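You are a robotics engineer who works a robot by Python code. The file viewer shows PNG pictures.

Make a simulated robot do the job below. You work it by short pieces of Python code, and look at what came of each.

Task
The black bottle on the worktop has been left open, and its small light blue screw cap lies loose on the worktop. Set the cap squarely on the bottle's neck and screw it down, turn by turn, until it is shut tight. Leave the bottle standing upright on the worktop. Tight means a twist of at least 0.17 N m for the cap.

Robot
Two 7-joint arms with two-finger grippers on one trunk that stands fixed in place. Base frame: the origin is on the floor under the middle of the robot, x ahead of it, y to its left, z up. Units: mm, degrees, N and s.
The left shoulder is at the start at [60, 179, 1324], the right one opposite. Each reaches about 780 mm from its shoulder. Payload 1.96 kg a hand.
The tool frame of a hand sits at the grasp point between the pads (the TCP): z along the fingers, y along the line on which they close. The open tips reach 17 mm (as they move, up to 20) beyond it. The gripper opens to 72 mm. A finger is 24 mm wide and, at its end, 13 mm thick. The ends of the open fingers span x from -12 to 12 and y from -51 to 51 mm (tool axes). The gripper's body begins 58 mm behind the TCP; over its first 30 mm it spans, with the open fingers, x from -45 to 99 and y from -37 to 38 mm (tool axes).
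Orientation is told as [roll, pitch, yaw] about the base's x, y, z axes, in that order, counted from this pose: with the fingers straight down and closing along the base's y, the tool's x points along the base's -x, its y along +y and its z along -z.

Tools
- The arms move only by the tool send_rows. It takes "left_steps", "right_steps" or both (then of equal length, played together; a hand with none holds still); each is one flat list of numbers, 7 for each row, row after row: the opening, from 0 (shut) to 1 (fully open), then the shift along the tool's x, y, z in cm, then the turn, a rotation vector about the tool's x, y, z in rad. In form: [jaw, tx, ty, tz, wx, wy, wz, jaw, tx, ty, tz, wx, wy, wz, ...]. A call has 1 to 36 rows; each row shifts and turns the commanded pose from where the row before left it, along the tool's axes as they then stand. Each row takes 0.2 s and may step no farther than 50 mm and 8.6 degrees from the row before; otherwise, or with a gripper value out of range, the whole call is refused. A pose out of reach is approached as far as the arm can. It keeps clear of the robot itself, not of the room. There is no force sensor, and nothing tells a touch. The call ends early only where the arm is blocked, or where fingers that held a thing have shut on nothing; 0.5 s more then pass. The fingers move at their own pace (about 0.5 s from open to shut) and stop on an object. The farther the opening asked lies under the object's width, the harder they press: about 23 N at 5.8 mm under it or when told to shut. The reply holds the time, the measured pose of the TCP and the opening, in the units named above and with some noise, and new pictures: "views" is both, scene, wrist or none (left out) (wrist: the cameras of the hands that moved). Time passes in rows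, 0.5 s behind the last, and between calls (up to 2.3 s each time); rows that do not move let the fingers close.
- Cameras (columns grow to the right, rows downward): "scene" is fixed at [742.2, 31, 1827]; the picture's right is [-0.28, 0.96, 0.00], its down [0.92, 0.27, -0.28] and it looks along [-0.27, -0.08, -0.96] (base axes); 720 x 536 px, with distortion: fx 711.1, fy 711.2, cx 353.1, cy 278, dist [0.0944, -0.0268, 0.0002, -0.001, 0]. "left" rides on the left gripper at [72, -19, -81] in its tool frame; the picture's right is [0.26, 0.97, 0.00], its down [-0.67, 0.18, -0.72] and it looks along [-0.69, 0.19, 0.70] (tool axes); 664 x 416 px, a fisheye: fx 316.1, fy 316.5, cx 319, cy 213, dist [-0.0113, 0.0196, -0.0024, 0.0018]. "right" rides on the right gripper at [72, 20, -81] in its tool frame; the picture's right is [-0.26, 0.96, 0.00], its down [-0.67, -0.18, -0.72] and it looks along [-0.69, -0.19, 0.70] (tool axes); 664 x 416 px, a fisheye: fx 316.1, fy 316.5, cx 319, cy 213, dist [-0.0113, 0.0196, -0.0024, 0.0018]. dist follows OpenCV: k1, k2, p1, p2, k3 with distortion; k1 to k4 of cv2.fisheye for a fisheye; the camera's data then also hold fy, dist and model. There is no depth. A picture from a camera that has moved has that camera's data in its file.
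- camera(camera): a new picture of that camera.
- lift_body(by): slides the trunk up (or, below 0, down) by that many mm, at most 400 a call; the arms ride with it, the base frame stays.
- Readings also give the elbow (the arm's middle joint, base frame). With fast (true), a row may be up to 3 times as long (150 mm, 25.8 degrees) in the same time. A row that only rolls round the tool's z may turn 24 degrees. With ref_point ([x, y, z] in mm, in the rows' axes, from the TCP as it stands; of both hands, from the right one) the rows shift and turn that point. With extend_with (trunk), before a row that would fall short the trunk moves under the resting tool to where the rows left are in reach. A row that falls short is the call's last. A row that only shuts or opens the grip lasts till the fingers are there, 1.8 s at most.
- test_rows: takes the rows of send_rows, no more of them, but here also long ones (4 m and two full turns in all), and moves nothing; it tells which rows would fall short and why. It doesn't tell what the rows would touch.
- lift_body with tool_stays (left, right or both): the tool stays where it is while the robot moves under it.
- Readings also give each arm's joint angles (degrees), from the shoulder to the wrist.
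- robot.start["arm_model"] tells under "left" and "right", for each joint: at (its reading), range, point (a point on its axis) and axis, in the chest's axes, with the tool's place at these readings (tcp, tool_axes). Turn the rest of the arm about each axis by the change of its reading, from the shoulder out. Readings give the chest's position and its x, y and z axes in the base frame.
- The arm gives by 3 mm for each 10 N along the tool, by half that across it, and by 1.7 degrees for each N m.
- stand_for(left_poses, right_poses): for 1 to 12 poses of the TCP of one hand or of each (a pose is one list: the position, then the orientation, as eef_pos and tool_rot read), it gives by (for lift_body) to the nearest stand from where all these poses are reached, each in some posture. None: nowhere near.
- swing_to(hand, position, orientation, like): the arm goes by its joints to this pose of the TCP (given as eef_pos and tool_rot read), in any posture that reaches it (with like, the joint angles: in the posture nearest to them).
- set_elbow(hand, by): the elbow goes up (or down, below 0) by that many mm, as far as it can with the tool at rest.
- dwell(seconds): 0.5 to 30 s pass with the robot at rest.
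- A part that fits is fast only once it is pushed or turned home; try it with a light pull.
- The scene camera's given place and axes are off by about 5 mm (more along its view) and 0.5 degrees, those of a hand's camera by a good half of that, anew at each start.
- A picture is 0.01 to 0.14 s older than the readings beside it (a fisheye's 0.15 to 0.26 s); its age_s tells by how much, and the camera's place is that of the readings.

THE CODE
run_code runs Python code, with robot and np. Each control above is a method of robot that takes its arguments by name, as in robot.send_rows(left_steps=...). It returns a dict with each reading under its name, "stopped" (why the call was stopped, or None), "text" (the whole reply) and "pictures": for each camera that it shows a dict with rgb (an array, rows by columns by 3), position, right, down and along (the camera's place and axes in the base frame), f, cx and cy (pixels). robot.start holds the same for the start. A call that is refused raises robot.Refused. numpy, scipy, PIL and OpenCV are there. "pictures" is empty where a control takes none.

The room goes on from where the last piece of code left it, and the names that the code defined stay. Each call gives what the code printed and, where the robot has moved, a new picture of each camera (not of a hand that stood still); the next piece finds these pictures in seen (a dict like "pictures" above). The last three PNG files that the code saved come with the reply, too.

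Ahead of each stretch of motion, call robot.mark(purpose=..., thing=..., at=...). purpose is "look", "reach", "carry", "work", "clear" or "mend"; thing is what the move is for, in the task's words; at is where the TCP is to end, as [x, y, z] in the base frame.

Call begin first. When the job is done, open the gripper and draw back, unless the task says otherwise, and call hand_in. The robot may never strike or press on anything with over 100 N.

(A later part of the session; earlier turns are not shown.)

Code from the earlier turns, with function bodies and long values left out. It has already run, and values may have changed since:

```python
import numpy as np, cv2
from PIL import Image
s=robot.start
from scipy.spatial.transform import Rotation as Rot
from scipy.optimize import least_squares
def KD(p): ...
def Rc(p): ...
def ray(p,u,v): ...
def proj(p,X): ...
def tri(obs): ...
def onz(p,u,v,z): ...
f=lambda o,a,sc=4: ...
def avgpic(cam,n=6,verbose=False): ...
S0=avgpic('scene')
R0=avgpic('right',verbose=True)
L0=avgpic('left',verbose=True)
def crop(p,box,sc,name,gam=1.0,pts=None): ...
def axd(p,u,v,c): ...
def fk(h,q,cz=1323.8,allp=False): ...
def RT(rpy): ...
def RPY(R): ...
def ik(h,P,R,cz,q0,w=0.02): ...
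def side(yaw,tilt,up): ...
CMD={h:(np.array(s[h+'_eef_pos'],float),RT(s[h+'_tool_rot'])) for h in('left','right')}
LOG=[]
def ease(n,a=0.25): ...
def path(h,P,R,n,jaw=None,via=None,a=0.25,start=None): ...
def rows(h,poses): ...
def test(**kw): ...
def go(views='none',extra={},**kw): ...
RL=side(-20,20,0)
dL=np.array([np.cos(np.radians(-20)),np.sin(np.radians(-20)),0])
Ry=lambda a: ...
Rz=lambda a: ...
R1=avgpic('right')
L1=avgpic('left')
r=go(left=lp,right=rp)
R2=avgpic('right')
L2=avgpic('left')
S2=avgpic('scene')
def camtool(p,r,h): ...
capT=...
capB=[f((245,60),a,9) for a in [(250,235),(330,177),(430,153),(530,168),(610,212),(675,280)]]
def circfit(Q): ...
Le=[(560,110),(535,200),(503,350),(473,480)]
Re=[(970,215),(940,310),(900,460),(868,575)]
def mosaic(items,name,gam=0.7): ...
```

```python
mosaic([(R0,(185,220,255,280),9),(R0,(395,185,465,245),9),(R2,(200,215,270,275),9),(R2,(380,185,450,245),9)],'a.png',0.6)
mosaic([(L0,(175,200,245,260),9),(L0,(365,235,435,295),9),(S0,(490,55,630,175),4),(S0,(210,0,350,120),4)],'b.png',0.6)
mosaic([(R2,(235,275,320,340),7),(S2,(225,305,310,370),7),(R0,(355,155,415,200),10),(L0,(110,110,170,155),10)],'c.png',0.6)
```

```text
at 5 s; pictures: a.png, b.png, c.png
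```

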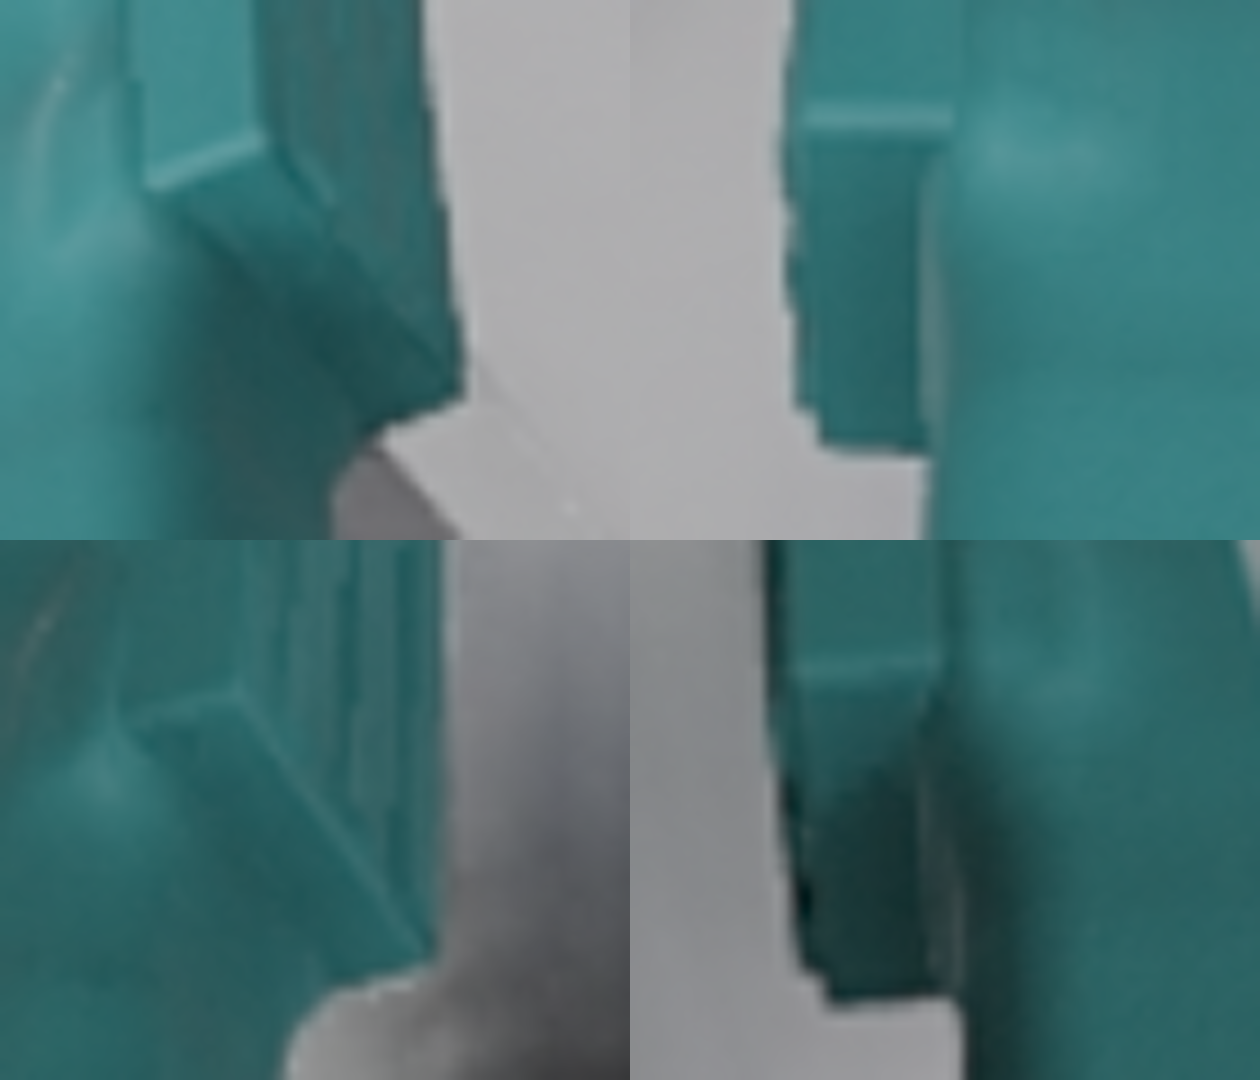

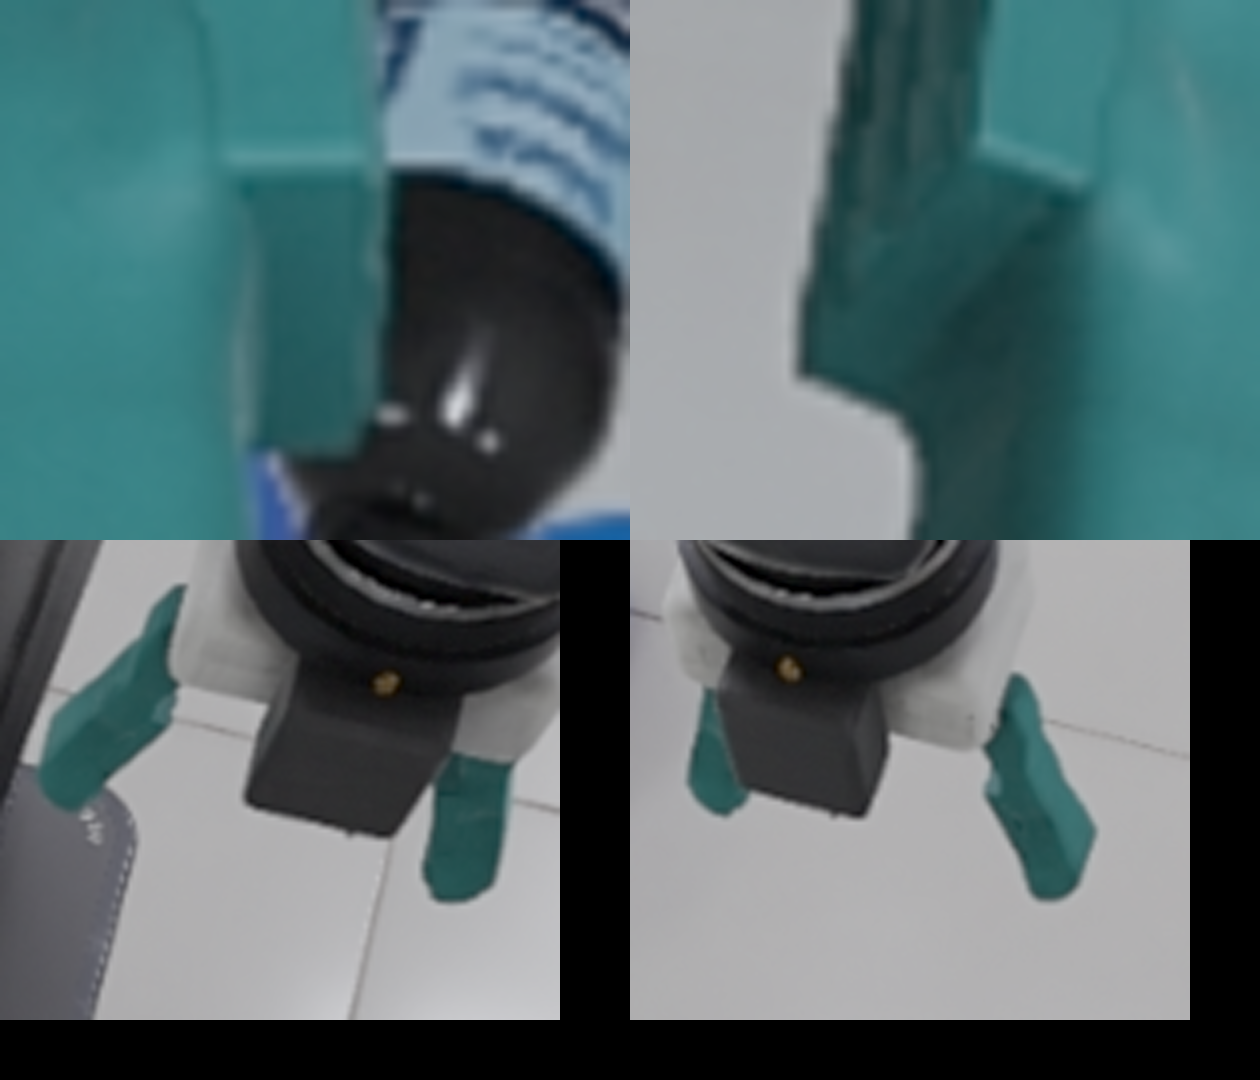

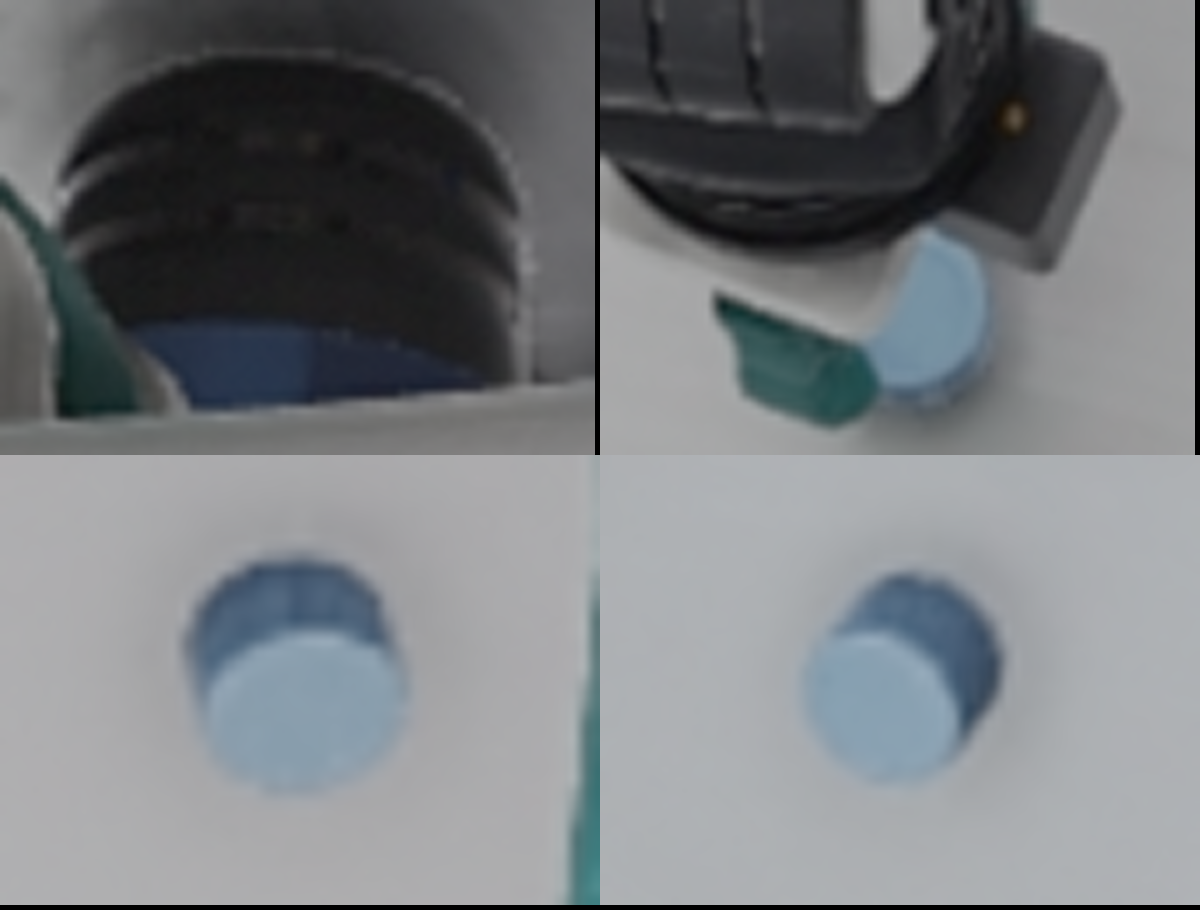

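```python
def orth(M):
    U,S_,V=np.linalg.svd(M);return U@V
MP={'right':np.array([72.2,19.7,-80.7]),'left':np.array([72.,-19,-81])}
MR={}
for h,ps in(('right',(R0,R1,R2)),('left',(L0,L1,L2))):
    MR[h]=orth(sum(Rc(p)@RT(rr[h+'_tool_rot']) for p,rr in zip(ps,(s,LOG[0],LOG[1]))))
VIEW={}
def addview(n,h,p,rr):
    Ra=RT(rr[h+'_tool_rot']);Rb=Rc(p).T@MR[h];R=orth(Ra+Rb)
    P=(np.array(rr[h+'_eef_pos'])+p['position']-R@MP[h])/2
    VIEW[n]=(h,p,P,R);print(n,P,RPY(R))
addview('R0','right',R0,s);addview('R1','right',R1,LOG[0]);addview('R2','right',R2,LOG[1])
addview('L0','left',L0,s);addview('L2','left',L2,LOG[1])
g=lambda o,sc,*a,off=(0,0):np.array([f(o,(x-off[0],y-off[1]),sc) for x,y in a])
card={'S':g((460,330),4,(183,43),(583,120),(557,402),(146,318)),'R0':g((520,70),5,(207,98),(498,45),(453,281),(179,344)),
'L0':g((295,95),5,(757,69),(1162,147),(1078,370),(704,309),off=(600,0)),'R1':g((520,80),4,(868,87),(1104,42),(1057,234),(834,291),off=(640,0))}
ink={'S':g((460,330),4,(93,434),(417,530),(379,743),(47,640)),'R0':g((520,70),5,(152,467),(361,431),(319,562),(116,607)),
'L0':g((295,95),5,(643,420),(917,479),(867,607),(606,551),off=(600,0)),'R1':g((520,80),4,(806,394),(978,361),(935,469),(773,504),off=(640,0))}
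capc={'S':g((230,310),4,(153,157)),'R0':g((355,155),10,(306,713),off=(0,455)),'L0':g((110,110),10,(881,707),off=(600,455))}
neckc={'S':g((345,420),10,(443,390)),'R0':g((460,175),8,(537,868)),'L0':g((195,168),8,(168,828))}
# gripper features: (camera view, hand view, kind, sx, sy, angle name, pixel, sigma)
GF=[('R0','R0','pad',1,-1,None,g((185,220),9,(266,142)),.6),('R0','R0','pad',-1,-1,None,g((185,220),9,(469,398)),.6),
('R0','R0','pad',1,1,None,g((395,185),9,(802,120),off=(630,0)),.7),('R0','R0','pad',-1,1,None,g((395,185),9,(816,450),off=(630,0)),.6),
('R2','R2','pad',1,-1,'a54',g((200,215),9,(240,693),off=(0,540)),.6),('R2','R2','pad',-1,-1,'a54',g((200,215),9,(438,962),off=(0,540)),.6),
('R2','R2','pad',1,1,'a54',g((380,185),9,(788,676),off=(630,540)),.7),('R2','R2','pad',-1,1,'a54',g((380,185),9,(826,1010),off=(630,540)),.6),
('L0','L0','pad',1,-1,None,g((175,200),9,(368,160)),.7),('L0','L0','pad',-1,-1,None,g((175,200),9,(362,457)),.6),
('L0','L0','pad',1,1,None,g((365,235),9,(978,143),off=(630,0)),.6),('L0','L0','pad',-1,1,None,g((365,235),9,(794,376),off=(630,0)),.6),
('R0','R0','piv',1,-1,None,g((160,100),4,(172,888)),1),('R0','R0','piv',1,1,None,g((160,100),4,(1049,788)),1),
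('L0','L0','piv',1,-1,None,g((140,115),4,(270,784)),1),('L0','L0','piv',1,1,None,g((140,115),4,(1077,874)),1),
('S','L2','piv',-1,-1,None,g((340,300),5,(497,184)),.6),('S','L2','piv',-1,1,None,g((340,300),5,(690,314)),.6),
('S','L2','pad',-1,-1,None,g((340,300),5,(418,273)),.6),('S','L2','pad',-1,1,None,g((340,300),5,(629,424)),.6),
('L2','R2','piv',-1,-1,None,g((0,0),5,(178,620)),.7),('L2','R2','pad',1,-1,'a54',g((0,0),5,(123,398)),.7),('L2','R2','pad',-1,-1,'a54',g((0,0),5,(171,405)),1)]
PAR={'S':(np.zeros(6),[4,4,8,.4,.4,.4]),'mright':(np.zeros(6),[3,3,3,.3,.3,.3]),'mleft':(np.zeros(6),[3,3,3,.3,.3,.3]),
'zt':([910.],None),'card':([510,169,498,292,586,303,598,178],None),'ink':([636,170,634,272,700,272,702,170,920],None),
'cap':([610,-123,19,15.4,15.7],None),'bot':([704,56,1092,31.7],None),'pad':([9,32,-22],None),'piv':([12,25,-55],None),'a54':([9.],None)}
for n in VIEW: PAR[n]=(np.zeros(6),[.7,.7,.7,.07,.07,.07])
rv=lambda d:Rot.from_rotvec(np.radians(d)).as_matrix()
def hand(X,n):
    h,p,P,R=VIEW[n];d=X.get(n,np.zeros(6));return P+d[:3],rv(d[3:])@R
def setcam(p,pos,M):
    q=dict(p);q['position']=pos;q['right'],q['down'],q['along']=M;return q
def toolcam(X,h,p): return setcam(p,MP[h]+X['m'+h][:3],MR[h]@rv(X['m'+h][3:]).T)
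def cam(X,n):
    if n=='S': return setcam(S0,S0['position']+X['S'][:3],Rc(S0)@rv(X['S'][3:]).T)
    h,p=VIEW[n][:2];P,R=hand(X,n)
    return setcam(p,P+R@(MP[h]+X['m'+h][:3]),MR[h]@rv(X['m'+h][3:]).T@R.T)
def gpt(X,kind,sx,sy,an):
    v=np.array(X[kind],float)
    if an is not None:
        a=X[an][0] if isinstance(an,str) else an
        c=X['piv']*[0,1,1];v=c+rv([a,0,0])@(v-c)
    return v*[sx,sy,1]
def axdist(p,u,v,c):
    o,d=ray(p,u,v); h=d[:2]/np.linalg.norm(d[:2]); w=np.array(c[:2])-o[:2]
    return h[0]*w[1]-h[1]*w[0]
EXTRA=[]
def resid(X,parts=False):
    C={n:cam(X,n) for n in list(VIEW)+['S']};o={};zt=X['zt'][0]
    o['prior']=np.concatenate([(X[k]-v[0])/np.array(v[1]) for k,v in PAR.items() if v[1] is not None])
    o['card']=np.concatenate([(proj(C[n],np.c_[X['card'].reshape(4,2),[zt+.3]*4])-v).ravel()/.4 for n,v in card.items()])
    o['ink']=np.concatenate([(proj(C[n],np.c_[X['ink'][:8].reshape(4,2),[X['ink'][8]]*4])-v).ravel()/.6 for n,v in ink.items()])
    cp=X['cap'];b=X['bot']
    o['capc']=np.concatenate([(proj(C[n],[cp[0],cp[1],zt+cp[2]])-v).ravel()/.35 for n,v in capc.items()])
    o['neck']=np.concatenate([(proj(C[n],b[:3])-v).ravel()/.5 for n,v in neckc.items()])
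    o['capT']=np.array([np.linalg.norm(onz(C['R2'],*a,zt+cp[2])[:2]-cp[:2])-cp[3] for a in capT])/.4
    o['capS']=np.array([np.linalg.norm(onz(C['S'],*a,zt+cp[2])[:2]-cp[:2])-cp[3] for a in g((230,310),4,(104,157),(202,157),(153,108),(153,205))])/.7
    o['capB']=np.array([np.linalg.norm(onz(C['R2'],*a,zt)[:2]-cp[:2])-cp[4] for a in capB]+[cp[4]-cp[3]-.3])/.3
    o['silL']=np.array([abs(axdist(C['L2'],*a,b))-b[3] for a in g((140,0),4,*Le,*Re)])/.5
    o['silR']=np.array([abs(axdist(C['R0'],*a,b))-b[3] for a in g((460,175),8,(150,360),(200,470),(250,590),(410,225),(470,340),(530,455))])/1.
    o['silR2']=np.array([abs(axdist(C['R2'],*a,b))-b[3]-.3 for a in g((235,275),7,(524,270),(527,370),(54,245))])/.8
    o['silS']=np.array([np.linalg.norm(onz(C['S'],*a,b[2]-52)[:2]-b[:2])-b[3]-.3 for a in g((345,420),10,(118,405),(725,420),(420,96),(425,725))])/.6
    o['ntopL']=np.array([axd(C['L2'],*a,b[:2])[1]*0+ (lambda od:(od[0][2]+od[1][2]*((b[:2]-od[0][:2])@od[1][:2])/(od[1][:2]@od[1][:2])))(ray(C['L2'],*a))-b[2] for a in g((140,0),4,(504,920),(637,945))])/1.5
    gg=[]
    for cv,hv,kind,sx,sy,an,px,sg in GF:
        P,R=hand(X,hv);gg.append((proj(C[cv],P+R@gpt(X,kind,sx,sy,an))-px).ravel()/sg)
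    o['grip']=np.concatenate(gg)
    # opening change of 18 mm at the TCP
    o['gap']=np.array([(np.radians(X['a54'][0])*abs(X['piv'][2])-9)/.7])
    for i,fn in enumerate(EXTRA): o['x%d'%i]=fn(X,C)
    return o if parts else np.concatenate(list(o.values()))
def solve(show=True):
    ks=list(PAR);n=np.cumsum([0]+[len(PAR[k][0]) for k in ks]);un=lambda x:{k:x[n[i]:n[i+1]] for i,k in enumerate(ks)}
    r=least_squares(lambda x:resid(un(x)),np.concatenate([np.array(PAR[k][0],float) for k in ks]),method='lm')
    X=un(r.x);sd=un(np.sqrt(np.diag(np.linalg.inv(r.jac.T@r.jac))))
    if show:
        for k in ks: print(k,X[k],'+-',sd[k])
        for k,v in resid(X,True).items(): print(k,round(float(np.sqrt(np.mean(v**2))),2),round(float(abs(v).max()),2))
    return X
X=solve();print(resid(X,True)['grip'].reshape(-1,2).T)
```

```text
R0 [ 370.29 -158.26 1199.56] [-0.08  0.01 -0.01]
R1 [ 370.44 -157.86 1159.16] [-0.11  0.02  0.03]
R2 [ 596.84 -121.74  985.19] [ 0.09 -0.33 84.88]
L0 [ 384.14  120.76 1253.01] [-0.02 -0.26 -0.03]
L2 [ 611.68   88.82 1024.52] [ -0.42 -70.07 -19.53]
S [-1.43  1.67  4.09 -0.03 -0.25 -0.37] +- [2.53 2.15 2.35 0.15 0.17 0.12]
mright [-6.4  -0.85 -0.39 -0.04 -0.15 -0.28] +- [0.5  0.27 0.9  0.09 0.13 0.1 ]
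mleft [ 2.37  1.63 -1.   -0.26  0.27 -0.21] +- [0.57 0.31 0.88 0.1  0.14 0.12]
zt [911.73] +- [1.49]
card [510.85 172.07 499.58 299.93 589.84 308.15 600.7  179.7 ] +- [0.75 0.88 0.88 1.22 0.95 1.25 0.84 0.92]
ink [641.28 169.48 641.73 269.14 705.18 270.45 704.4  170.08 924.98] +- [0.94 0.98 1.02 1.23 1.13 1.26 1.04 1.02 1.57]
cap [ 609.65 -119.9    18.5    15.09   15.47] +- [0.61 0.6  0.73 0.15 0.28]
bot [ 705.05   58.63 1091.22   32.12] +- [0.74 0.6  1.09 0.17]
pad [  7.63  28.59 -23.13] +- [0.09 0.22 0.9 ]
piv [  8.65  24.79 -51.79] +- [0.41 0.26 0.86]
a54 [8.54] +- [0.25]
R0 [-0.18  0.5  -0.3   0.    0.03  0.01] +- [0.59 0.56 0.6  0.06 0.06 0.06]
R1 [ 0.33  0.19  0.34  0.03 -0.02 -0.  ] +- [0.6  0.62 0.62 0.06 0.07 0.06]
R2 [-0.35 -0.31  0.17 -0.   -0.01 -0.01] +- [0.55 0.56 0.57 0.07 0.07 0.07]
L0 [-0.15  0.16  0.45 -0.03 -0.01  0.02] +- [0.64 0.62 0.62 0.07 0.07 0.07]
L2 [ 0.4  -0.59 -0.69  0.02  0.01  0.04] +- [0.61 0.56 0.57 0.07 0.07 0.07]
prior 0.58 2.13
card 0.49 1.4
ink 0.59 1.55
capc 0.46 0.78
neck 0.51 0.83
capT 0.61 0.97
capS 0.83 1.04
capB 0.36 0.58
silL 0.56 0.95
silR 0.58 0.76
silR2 0.33 0.54
silS 0.26 0.41
ntopL 1.25 1.59
grip 0.59 1.54
gap 1.83 1.83
[[-0.11 -0.29 -0.57  0.36  0.71  0.05 -0.15 -0.38 -0.03 -0.56 -0.54  0.43 -0.01  0.17  0.25  0.26  1.54 -0.3  -0.73  0.31  0.01  0.07  0.78]
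 [-0.76  0.76 -0.61 -0.1   0.6   0.83  0.26 -0.41  0.32 -0.71 -0.09  0.53 -0.1  -0.33  0.18  0.28 -0.48 -0.42  1.25  1.19 -1.26  0.78  0.69]]
at 5 s; pictures: none, as the robot has not moved
```

```python
def onplane(p,u,v,P,R,ax,val):
    o,d=ray(p,u,v);o=R.T@(o-P);d=R.T@d;return o+d*(val-o[ax])/d[ax]
P,R=hand(X,'R2');print('right',P,RPY(R))
for a in g((0,0),5,(215,120),(190,190),(240,122)): print([onplane(cam(X,'L2'),*a,P,R,1,y) for y in(-27,-32)])
P,R=hand(X,'L2');print('left',P,RPY(R))
for a in g((340,300),5,(270,374),(595,607),(322,350),(580,565),(418,273),(629,424)): print(onplane(cam(X,'S'),*a,P,R,0,-3))
OFF={'right':hand(X,'R2')[0]-CMD['right'][0],'left':hand(X,'L2')[0]-CMD['left'][0]};print(OFF)
tL=np.array([*X['bot'][:2],1003])-8*dL-OFF['left']
tR=np.array([*X['cap'][:2],933.5])-OFF['right']
print(tL,tR)
for ln in(0,-0.5,-1):
    test(left=path('left',tL,RL,7),right=path('right',tR,Ry(ln)@RT([0,0,85]),7,via=tR+[-3,0,32]))
```

```text
right [ 596.49 -122.05  985.37] [ 0.08 -0.33 84.87]
[array([ -7.14, -27.  ,  16.09]), array([  0.82, -32.  ,  16.51])]
[array([ -2.67, -27.  ,   6.64]), array([  5.46, -32.  ,   6.7 ])]
[array([-13.74, -27.  ,  15.67]), array([ -6.03, -32.  ,  16.08])]
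left [ 612.08   88.23 1023.83] [ -0.37 -70.06 -19.54]
[ -3.   -43.3   15.17]
[-3.   44.87 15.12]
[ -3.   -36.7    3.69]
[-3.   37.02  9.38]
[ -3.   -28.77 -23.42]
[ -3.    28.21 -22.97]
{'right': array([-1.51, -0.05,  0.37]), 'left': array([-1.65, -0.76,  1.83])}
[ 699.18   62.13 1001.17] [ 611.16 -119.86  933.13]
right hand would fall short: row 7 (row 7: joint 6 at its end (1 is at the shoulder); short by 5.0 mm and 1.0 degrees; another posture of the arm reaches the last pose; with extend_with the robot looks for a place from which the rows are in reach)
every row is in reach
every row is in reach
at 5 s; pictures: scene
```

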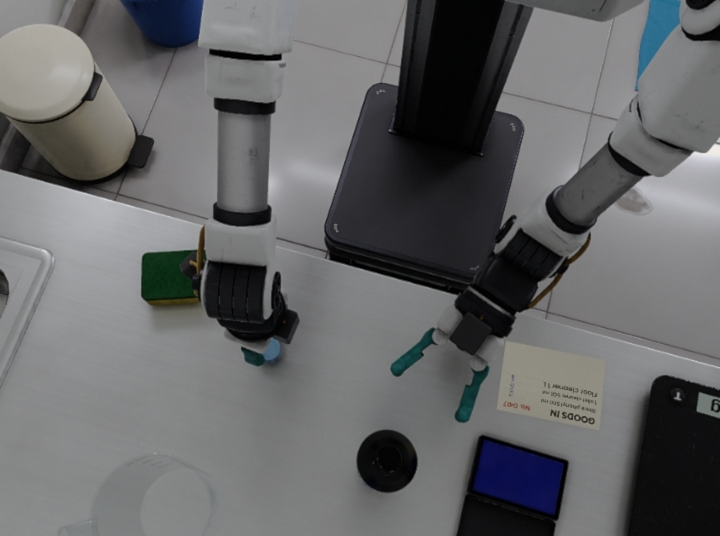

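```python
tR=np.array([X['cap'][0]-.2,X['cap'][1],932.3])-OFF['right']
tL=np.array([*X['bot'][:2],1003])-7*dL-OFF['left']
robot.mark(purpose="reach",thing="light blue screw cap and black bottle",at=tR.round(1).tolist())
r=go(left=path('left',tL,RL,8,via=tL-45*dL+[0,0,6]),right=path('right',tR,Ry(-.9)@RT([0,0,85]),8,via=tR+[-2,0,30]))
R3=avgpic('right');L3=avgpic('left');S3=avgpic('scene')
addview('R3','right',R3,r);addview('L3','left',L3,r)
def circ(c,rad,z,n=60):
    t=np.linspace(0,2*np.pi,n,endpoint=False);return np.c_[c[0]+rad*np.cos(t),c[1]+rad*np.sin(t),np.full(n,z)]
cp=X['cap'];zt=X['zt'][0];b=X['bot']
crop(R3,(240,100,400,250),6,'a.png',0.7,pts=proj(cam(X,'R3'),np.r_[circ(cp,cp[3],zt+cp[2]),circ(cp,cp[4],zt)]))
crop(L3,(130,0,500,360),3,'b.png',0.5,pts=proj(cam(X,'L3'),np.concatenate([circ(b,b[3],z) for z in(960,980,1000,1020)])))
crop(S3,(340,370,480,505),6,'c.png',0.6)
```

```text
time: 7.1
left_eef_pos: [697.7, 62.7, 1002.8]
left_tool_rot: [-0.4, -70.1, -19.6]
left_finger_gap: 72.1
left_joint angles: [6.4, 79.2, 19.9, 69.7, -24.0, -33.7, -6.3]
left_elbow: [329.8, 194.8, 1303.0]
right_eef_pos: [610.2, -120.7, 931.5]
right_tool_rot: [-0.7, 0.0, 84.8]
right_finger_gap: 54.1
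right_joint angles: [-3.2, 84.9, 7.5, 40.4, -9.2, 54.2, -75.6]
right_elbow: [330.6, -159.8, 1272.3]
left joints allow a turn about the tool's z of: [250.0, -190.0]
right joints allow a turn about the tool's z of: [260.0, -100.0]
trunk travel left (down, up): [-829.0, 161.0]
chest position: [3.9, 0.4, 1284.3]
chest axes: [[1.0, 0.0, -0.0032], [0.0, 1.0, 0.0], [0.0032, 0.0, 1.0]]
cmd left [ 700.12   61.79 1001.17] [ -0. -70. -20.]
cmd right [ 610.96 -119.86  931.93] [-0.9  -0.08 85.  ]
R3 [ 610.47 -119.63  930.96] [-0.73 -0.13 84.85]
L3 [ 697.89   62.47 1003.7 ] [ -0.33 -70.05 -19.6 ]
at 7 s; pictures: scene, right, left, a.png, b.png, c.png
```

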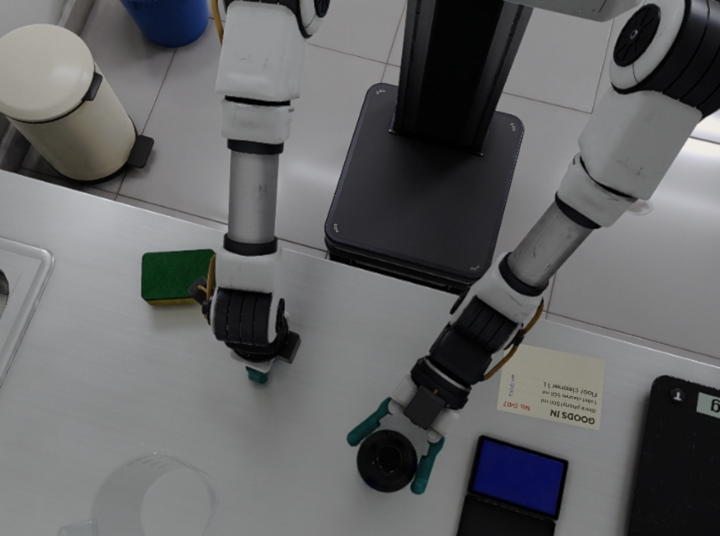

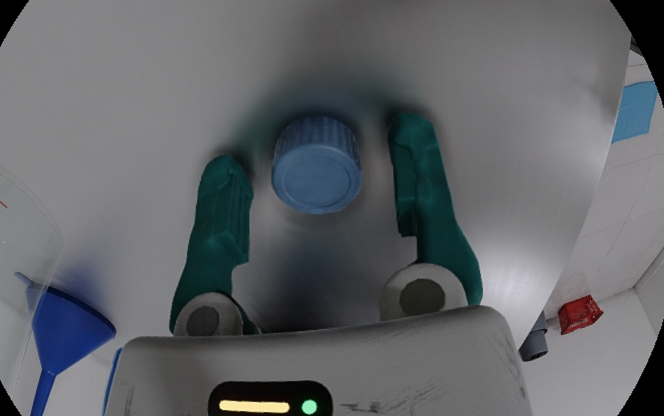

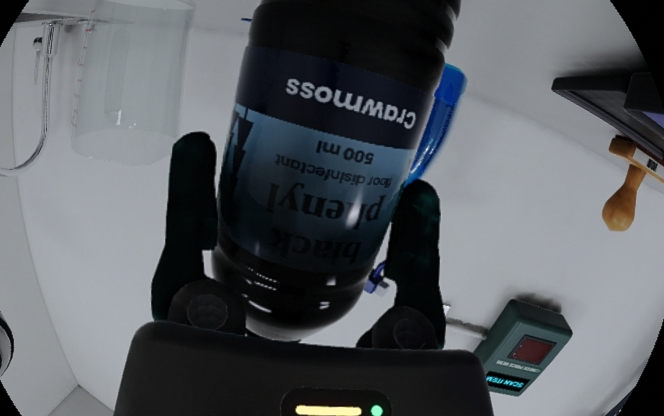

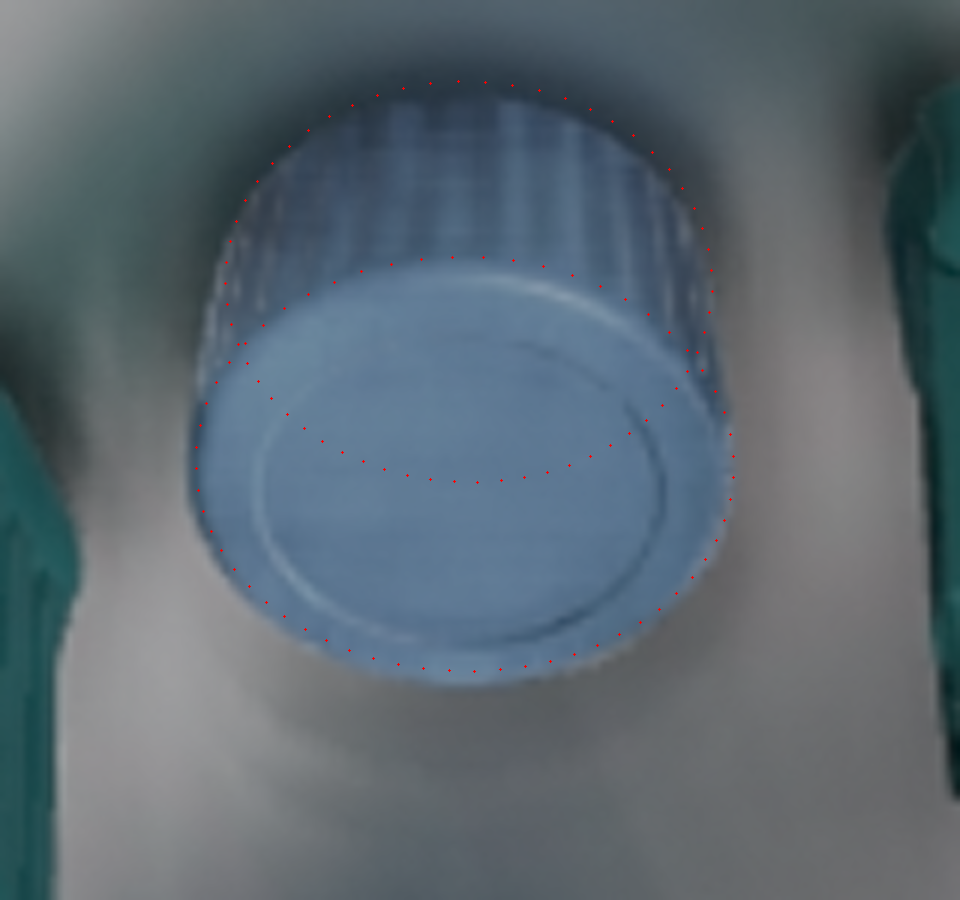

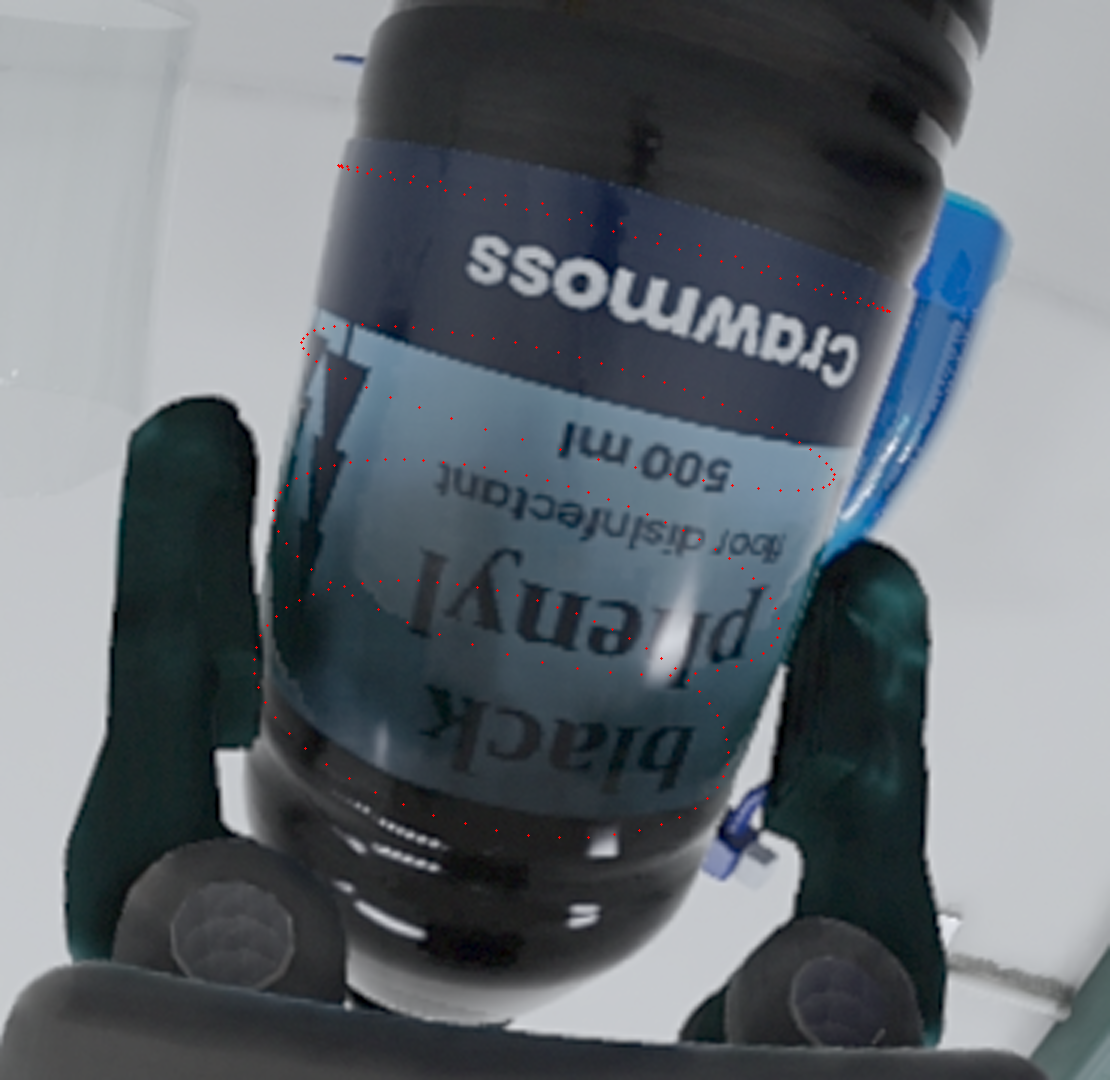

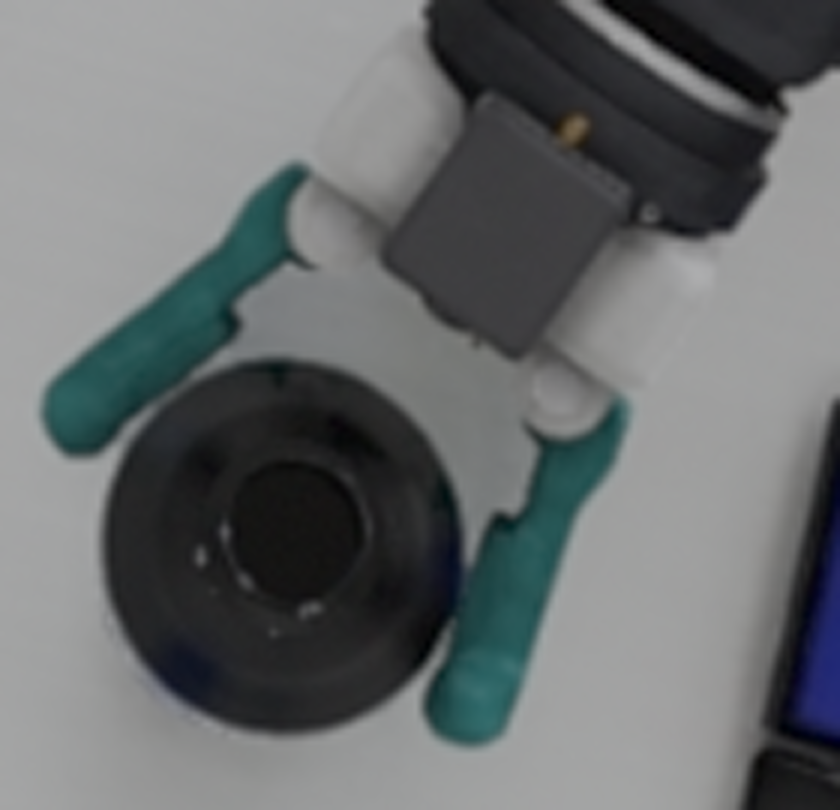

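```python
for n in('R3','L3'): PAR[n]=(np.zeros(6),[.7,.7,.7,.07,.07,.07])
capT3=g((240,100),6,(190,480),(215,555),(265,612),(345,663),(465,686),(580,668),(665,615),(715,550),(731,470),(700,385),(620,313),(480,268),(380,278),(290,320),(220,395))
capB3=g((240,100),6,(262,182),(330,122),(400,100),(460,94),(520,100),(580,120),(650,170))
ring3=g((240,100),6,(257,490),(285,572),(350,623),(480,641),(570,620),(635,568),(662,490),(630,408),(540,348),(300,398))
ring2=g((245,60),9,(215,575),(250,655),(340,712),(560,693),(615,620),(635,530),(600,443),(520,385),(410,364))
PAR['ring']=([11.5],None)
def ex1(X,C):
    cp=X['cap'];zt=X['zt'][0];b=X['bot']
    d=lambda n,pts,z:np.array([np.linalg.norm(onz(C[n],*a,z)[:2]-cp[:2]) for a in pts])
    return np.r_[(d('R3',capT3,zt+cp[2]-.3)-cp[3])/.35,(d('R3',capB3,zt)-cp[4])/.3,(d('R3',ring3,zt+cp[2]+.2)-X['ring'])/.15,(d('R2',ring2,zt+cp[2]+.2)-X['ring'])/.2,
       np.array([abs(axdist(C['L3'],*a,b))-b[3] for a in g((130,0),3,(345,160),(315,310),(275,520),(905,300),(855,450),(745,750))])/.4]
EXTRA.append(ex1)
X=solve()
cp=X['cap'];zt=X['zt'][0];b=X['bot']
P,R=hand(X,'R3');print('cap top in tool',R.T@([cp[0],cp[1],zt+cp[2]]-P),'bottom',R.T@([cp[0],cp[1],zt]-P),P-CMD['right'][0])
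P,R=hand(X,'L3');print('bottle in tool',R.T@([b[0],b[1],P[2]]-P),P-CMD['left'][0])
```

```text
S [-1.68  1.99  4.   -0.02 -0.27 -0.35] +- [2.5  2.11 2.1  0.14 0.17 0.11]
mright [-6.35 -0.95 -0.1  -0.07 -0.21 -0.32] +- [0.46 0.25 0.79 0.08 0.12 0.1 ]
mleft [ 2.34  1.58 -0.71 -0.28  0.24 -0.24] +- [0.53 0.27 0.77 0.09 0.13 0.11]
zt [911.81] +- [1.25]
card [510.95 172.36 499.61 300.21 589.87 308.51 600.8  180.06] +- [0.68 0.75 0.81 1.03 0.88 1.04 0.75 0.77]
ink [641.32 169.83 641.73 269.47 705.17 270.83 704.43 170.47 925.23] +- [0.86 0.85 0.94 1.04 1.02 1.07 0.93 0.88 1.34]
cap [ 609.84 -119.42   18.78   15.13   15.56] +- [0.47 0.5  0.53 0.13 0.24]
bot [ 705.06   59.07 1091.27   32.16] +- [0.61 0.47 1.   0.16]
pad [  7.63  28.57 -22.92] +- [0.09 0.2  0.84]
piv [  8.72  24.75 -51.58] +- [0.41 0.24 0.79]
a54 [8.54] +- [0.25]
R0 [-0.11  0.59 -0.38 -0.01  0.03  0.02] +- [0.58 0.55 0.59 0.06 0.06 0.06]
R1 [ 0.34  0.19  0.3   0.02 -0.02 -0.  ] +- [0.6  0.61 0.62 0.06 0.07 0.06]
R2 [-0.16  0.02  0.15  0.   -0.01 -0.01] +- [0.43 0.44 0.49 0.07 0.07 0.07]
L0 [-0.16  0.24  0.55 -0.03 -0.01  0.03] +- [0.64 0.61 0.62 0.07 0.07 0.07]
L2 [ 0.21 -0.17 -0.87  0.03  0.01  0.04] +- [0.52 0.45 0.55 0.07 0.07 0.07]
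R3 [-0.38 -0.33  0.22  0.    0.01  0.  ] +- [0.43 0.47 0.52 0.07 0.07 0.07]
L3 [ 0.31 -0.61 -0.   -0.    0.   -0.  ] +- [0.58 0.45 0.7  0.07 0.07 0.07]
ring [11.42] +- [0.1]
prior 0.55 2.12
card 0.51 1.34
ink 0.59 1.56
capc 0.55 0.97
neck 0.49 0.82
capT 0.93 1.68
capS 0.75 0.95
capB 0.47 0.73
silL 0.55 0.93
silR 0.63 0.79
silR2 0.32 0.49
silS 0.28 0.52
ntopL 1.09 1.42
grip 0.59 1.53
gap 1.87 1.87
x0 0.79 2.12
cap top in tool [-0.52  0.31  0.6 ] bottom [-0.47  0.55 19.37] [-0.87 -0.11 -0.75]
bottle in tool [-2.53 -0.29  6.96] [-1.92  0.08  2.53]
at 7 s; pictures: none, as the robot has not moved
```

```python
hold=lambda h,j,n=1:[(j,CMD[h][0],CMD[h][1])]*n
robot.mark(purpose="reach",thing="light blue screw cap and black bottle",at=CMD['right'][0].round(1).tolist())
r=go(left=hold('left',0),right=hold('right',0))
R4=avgpic('right');L4=avgpic('left');S4=avgpic('scene')
tc=toolcam(X,'right',R4)
crop(R4,(240,100,400,250),6,'a.png',0.7,pts=proj(tc,np.r_[circ((0,0),11.42,0.4),circ((0,0),cp[4],19.4)]))
crop(L4,(130,0,500,360),3,'b.png',0.5,pts=proj(cam(X,'L3'),np.concatenate([circ(b,b[3],z) for z in(960,980,1000,1020)])))
crop(S4,(340,370,480,505),6,'c.png',0.6)
```

```text
time: 8.3
left_eef_pos: [697.9, 61.4, 1002.5]
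left_tool_rot: [0.0, -70.0, -19.9]
left_finger_gap: 68.5
left_joint angles: [6.2, 79.3, 19.8, 69.5, -23.7, -33.8, -6.5]
left_elbow: [330.1, 196.2, 1303.4]
right_eef_pos: [609.8, -120.8, 931.3]
right_tool_rot: [-0.7, -0.2, 84.8]
right_finger_gap: 30.9
right_joint angles: [-3.1, 84.7, 7.5, 40.9, -9.2, 53.8, -75.6]
right_elbow: [329.1, -159.5, 1275.4]
left joints allow a turn about the tool's z of: [250.0, -190.0]
right joints allow a turn about the tool's z of: [260.0, -100.0]
trunk travel left (down, up): [-829.0, 161.0]
chest position: [3.7, 0.5, 1284.3]
chest axes: [[1.0, 0.0, -0.003], [0.0, 1.0, -0.0001], [0.003, 0.0001, 1.0]]
cmd left [ 700.12   61.79 1001.17] [ -0. -70. -20.]
cmd right [ 610.96 -119.86  931.93] [-0.9  -0.08 85.  ]
at 8 s; pictures: scene, right, left, a.png, b.png, c.png
```

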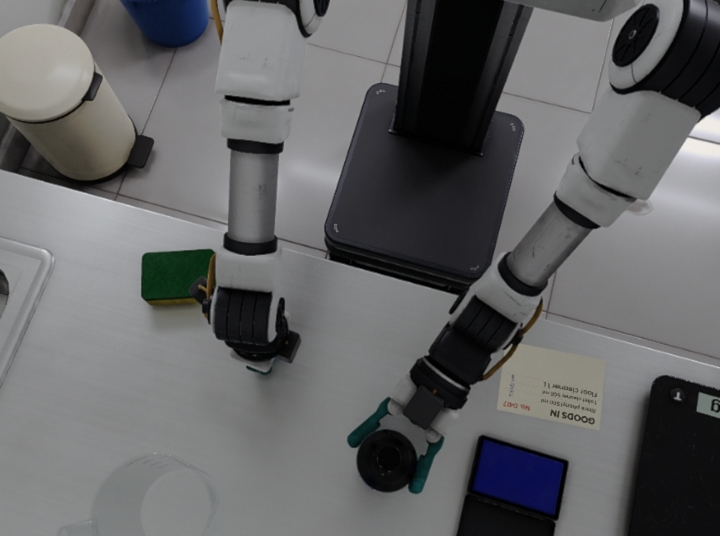

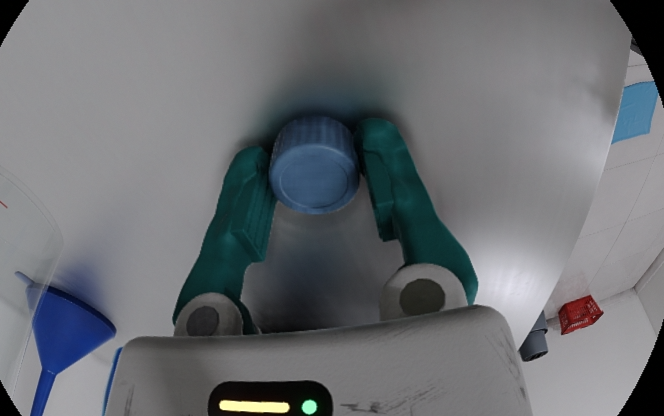

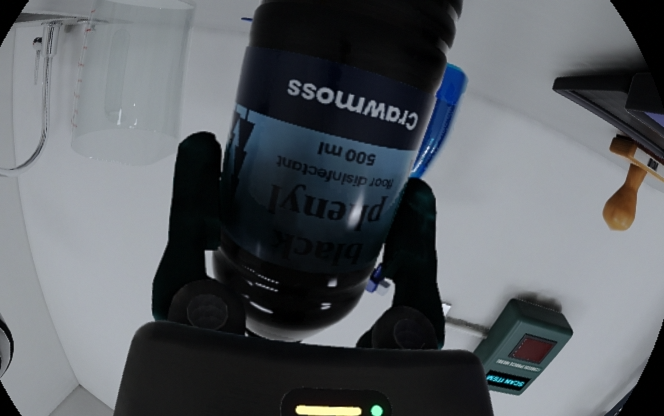

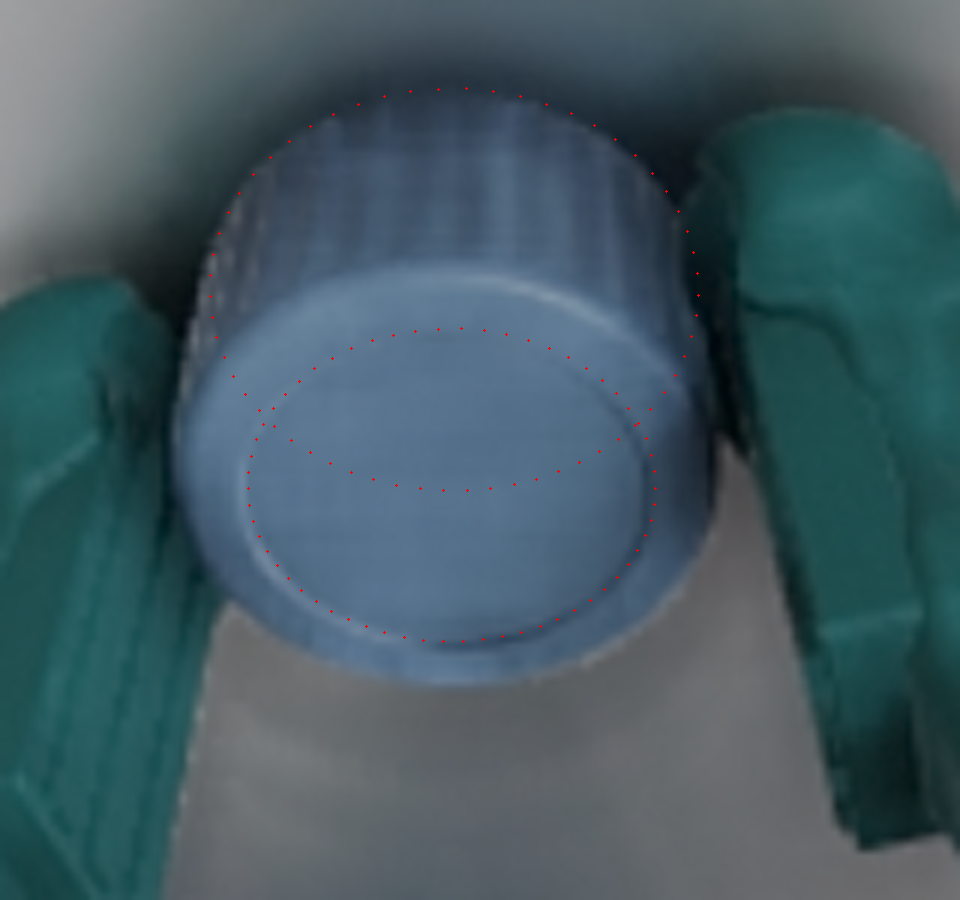

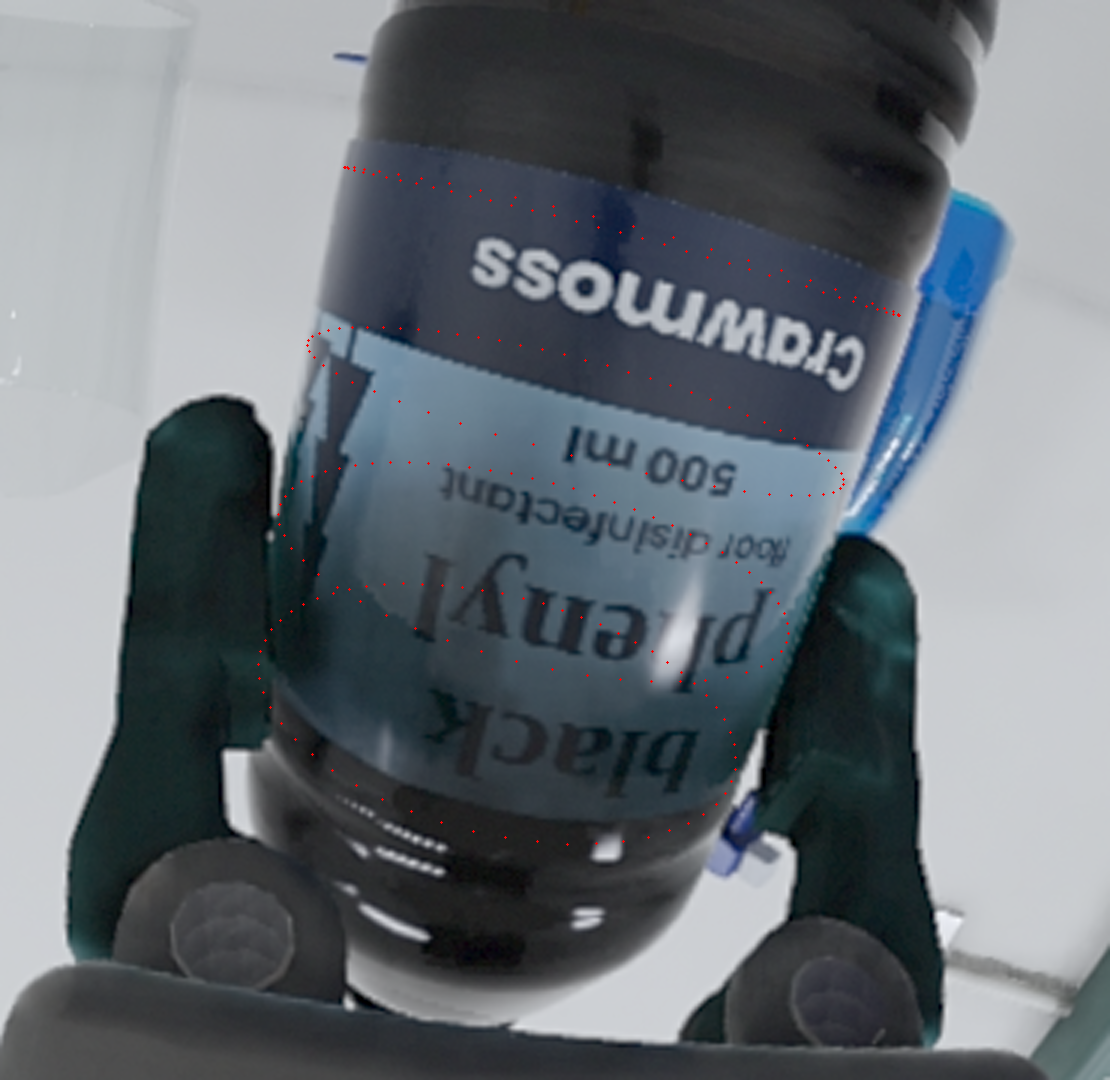

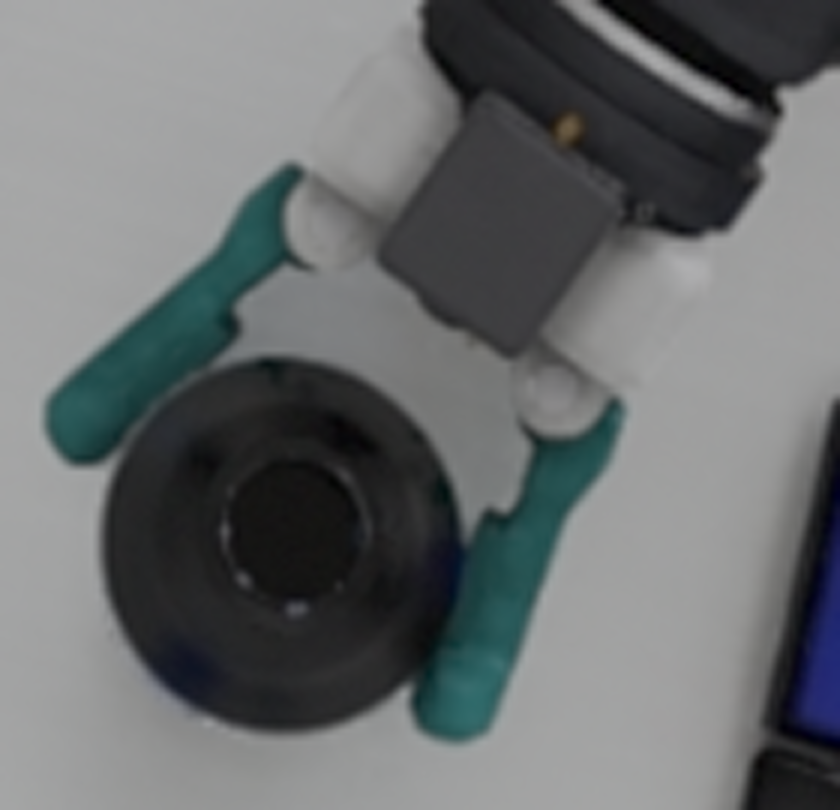

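```python
zL0=CMD['left'][0][2];GL=CMD['left'][0].copy()
robot.mark(purpose="carry",thing="light blue screw cap and black bottle",at=(CMD['right'][0]+[0,0,25]).round(1).tolist())
r=robot.lift_body(by=25);print(r['text']);LOG.append(r)
for h in CMD: CMD[h]=(CMD[h][0]+[0,0,25],CMD[h][1])
R5=avgpic('right');L5=avgpic('left')
crop(R5,(240,100,400,250),6,'a.png',0.7,pts=proj(tc,np.r_[circ((0,0),11.42,0.4),circ((0,0),cp[4],19.4)]))
crop(L5,(130,0,500,360),3,'b.png',0.5,pts=proj(cam(X,'L3'),np.concatenate([circ(b,b[3],z) for z in(960,980,1000,1020)])))
N=np.array([545,-45.])
tL=np.array([*(GL[:2]+N-b[:2]),zL0])
rp=path('right',[553,-122,1130],RT([0,0,100]),18,via=[590,-125,1120])
test(left=path('left',tL,RL,18),right=rp)
test(right=rp+path('right',[*N,1130],RT([0,0,175]),16,start=rp[-1][1:]))
```

```text
time: 9.4
left_eef_pos: [698.1, 62.5, 1025.9]
left_tool_rot: [-0.1, -70.0, -19.9]
left_finger_gap: 68.5
left_joint angles: [7.0, 79.4, 20.9, 69.8, -23.8, -33.5, -7.6]
left_elbow: [331.7, 200.4, 1326.8]
right_eef_pos: [611.5, -119.7, 956.8]
right_tool_rot: [-0.7, -0.2, 84.8]
right_finger_gap: 30.9
right_joint angles: [-3.5, 84.6, 6.7, 40.8, -8.2, 53.9, -75.9]
right_elbow: [331.6, -157.2, 1297.7]
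trunk travel left (down, up): [-854.0, 136.0]
chest position: [3.7, 0.4, 1306.3]
chest axes: [[1.0, 0.0, -0.0039], [0.0, 1.0, -0.0001], [0.0039, 0.0001, 1.0]]
right hand would fall short: row 12 (row 12: joint 6 at its end (1 is at the shoulder); short by 8.0 mm and 1.0 degrees; another posture of the arm reaches the last pose; with extend_with the robot looks for a place from which the rows are in reach)
right hand would fall short: row 12 (row 12: joint 6 at its end (1 is at the shoulder); short by 8.0 mm and 1.0 degrees; another posture of the arm reaches the last pose; with extend_with the robot looks for a place from which the rows are in reach)
at 9 s; pictures: scene, right, left, a.png, b.png
```

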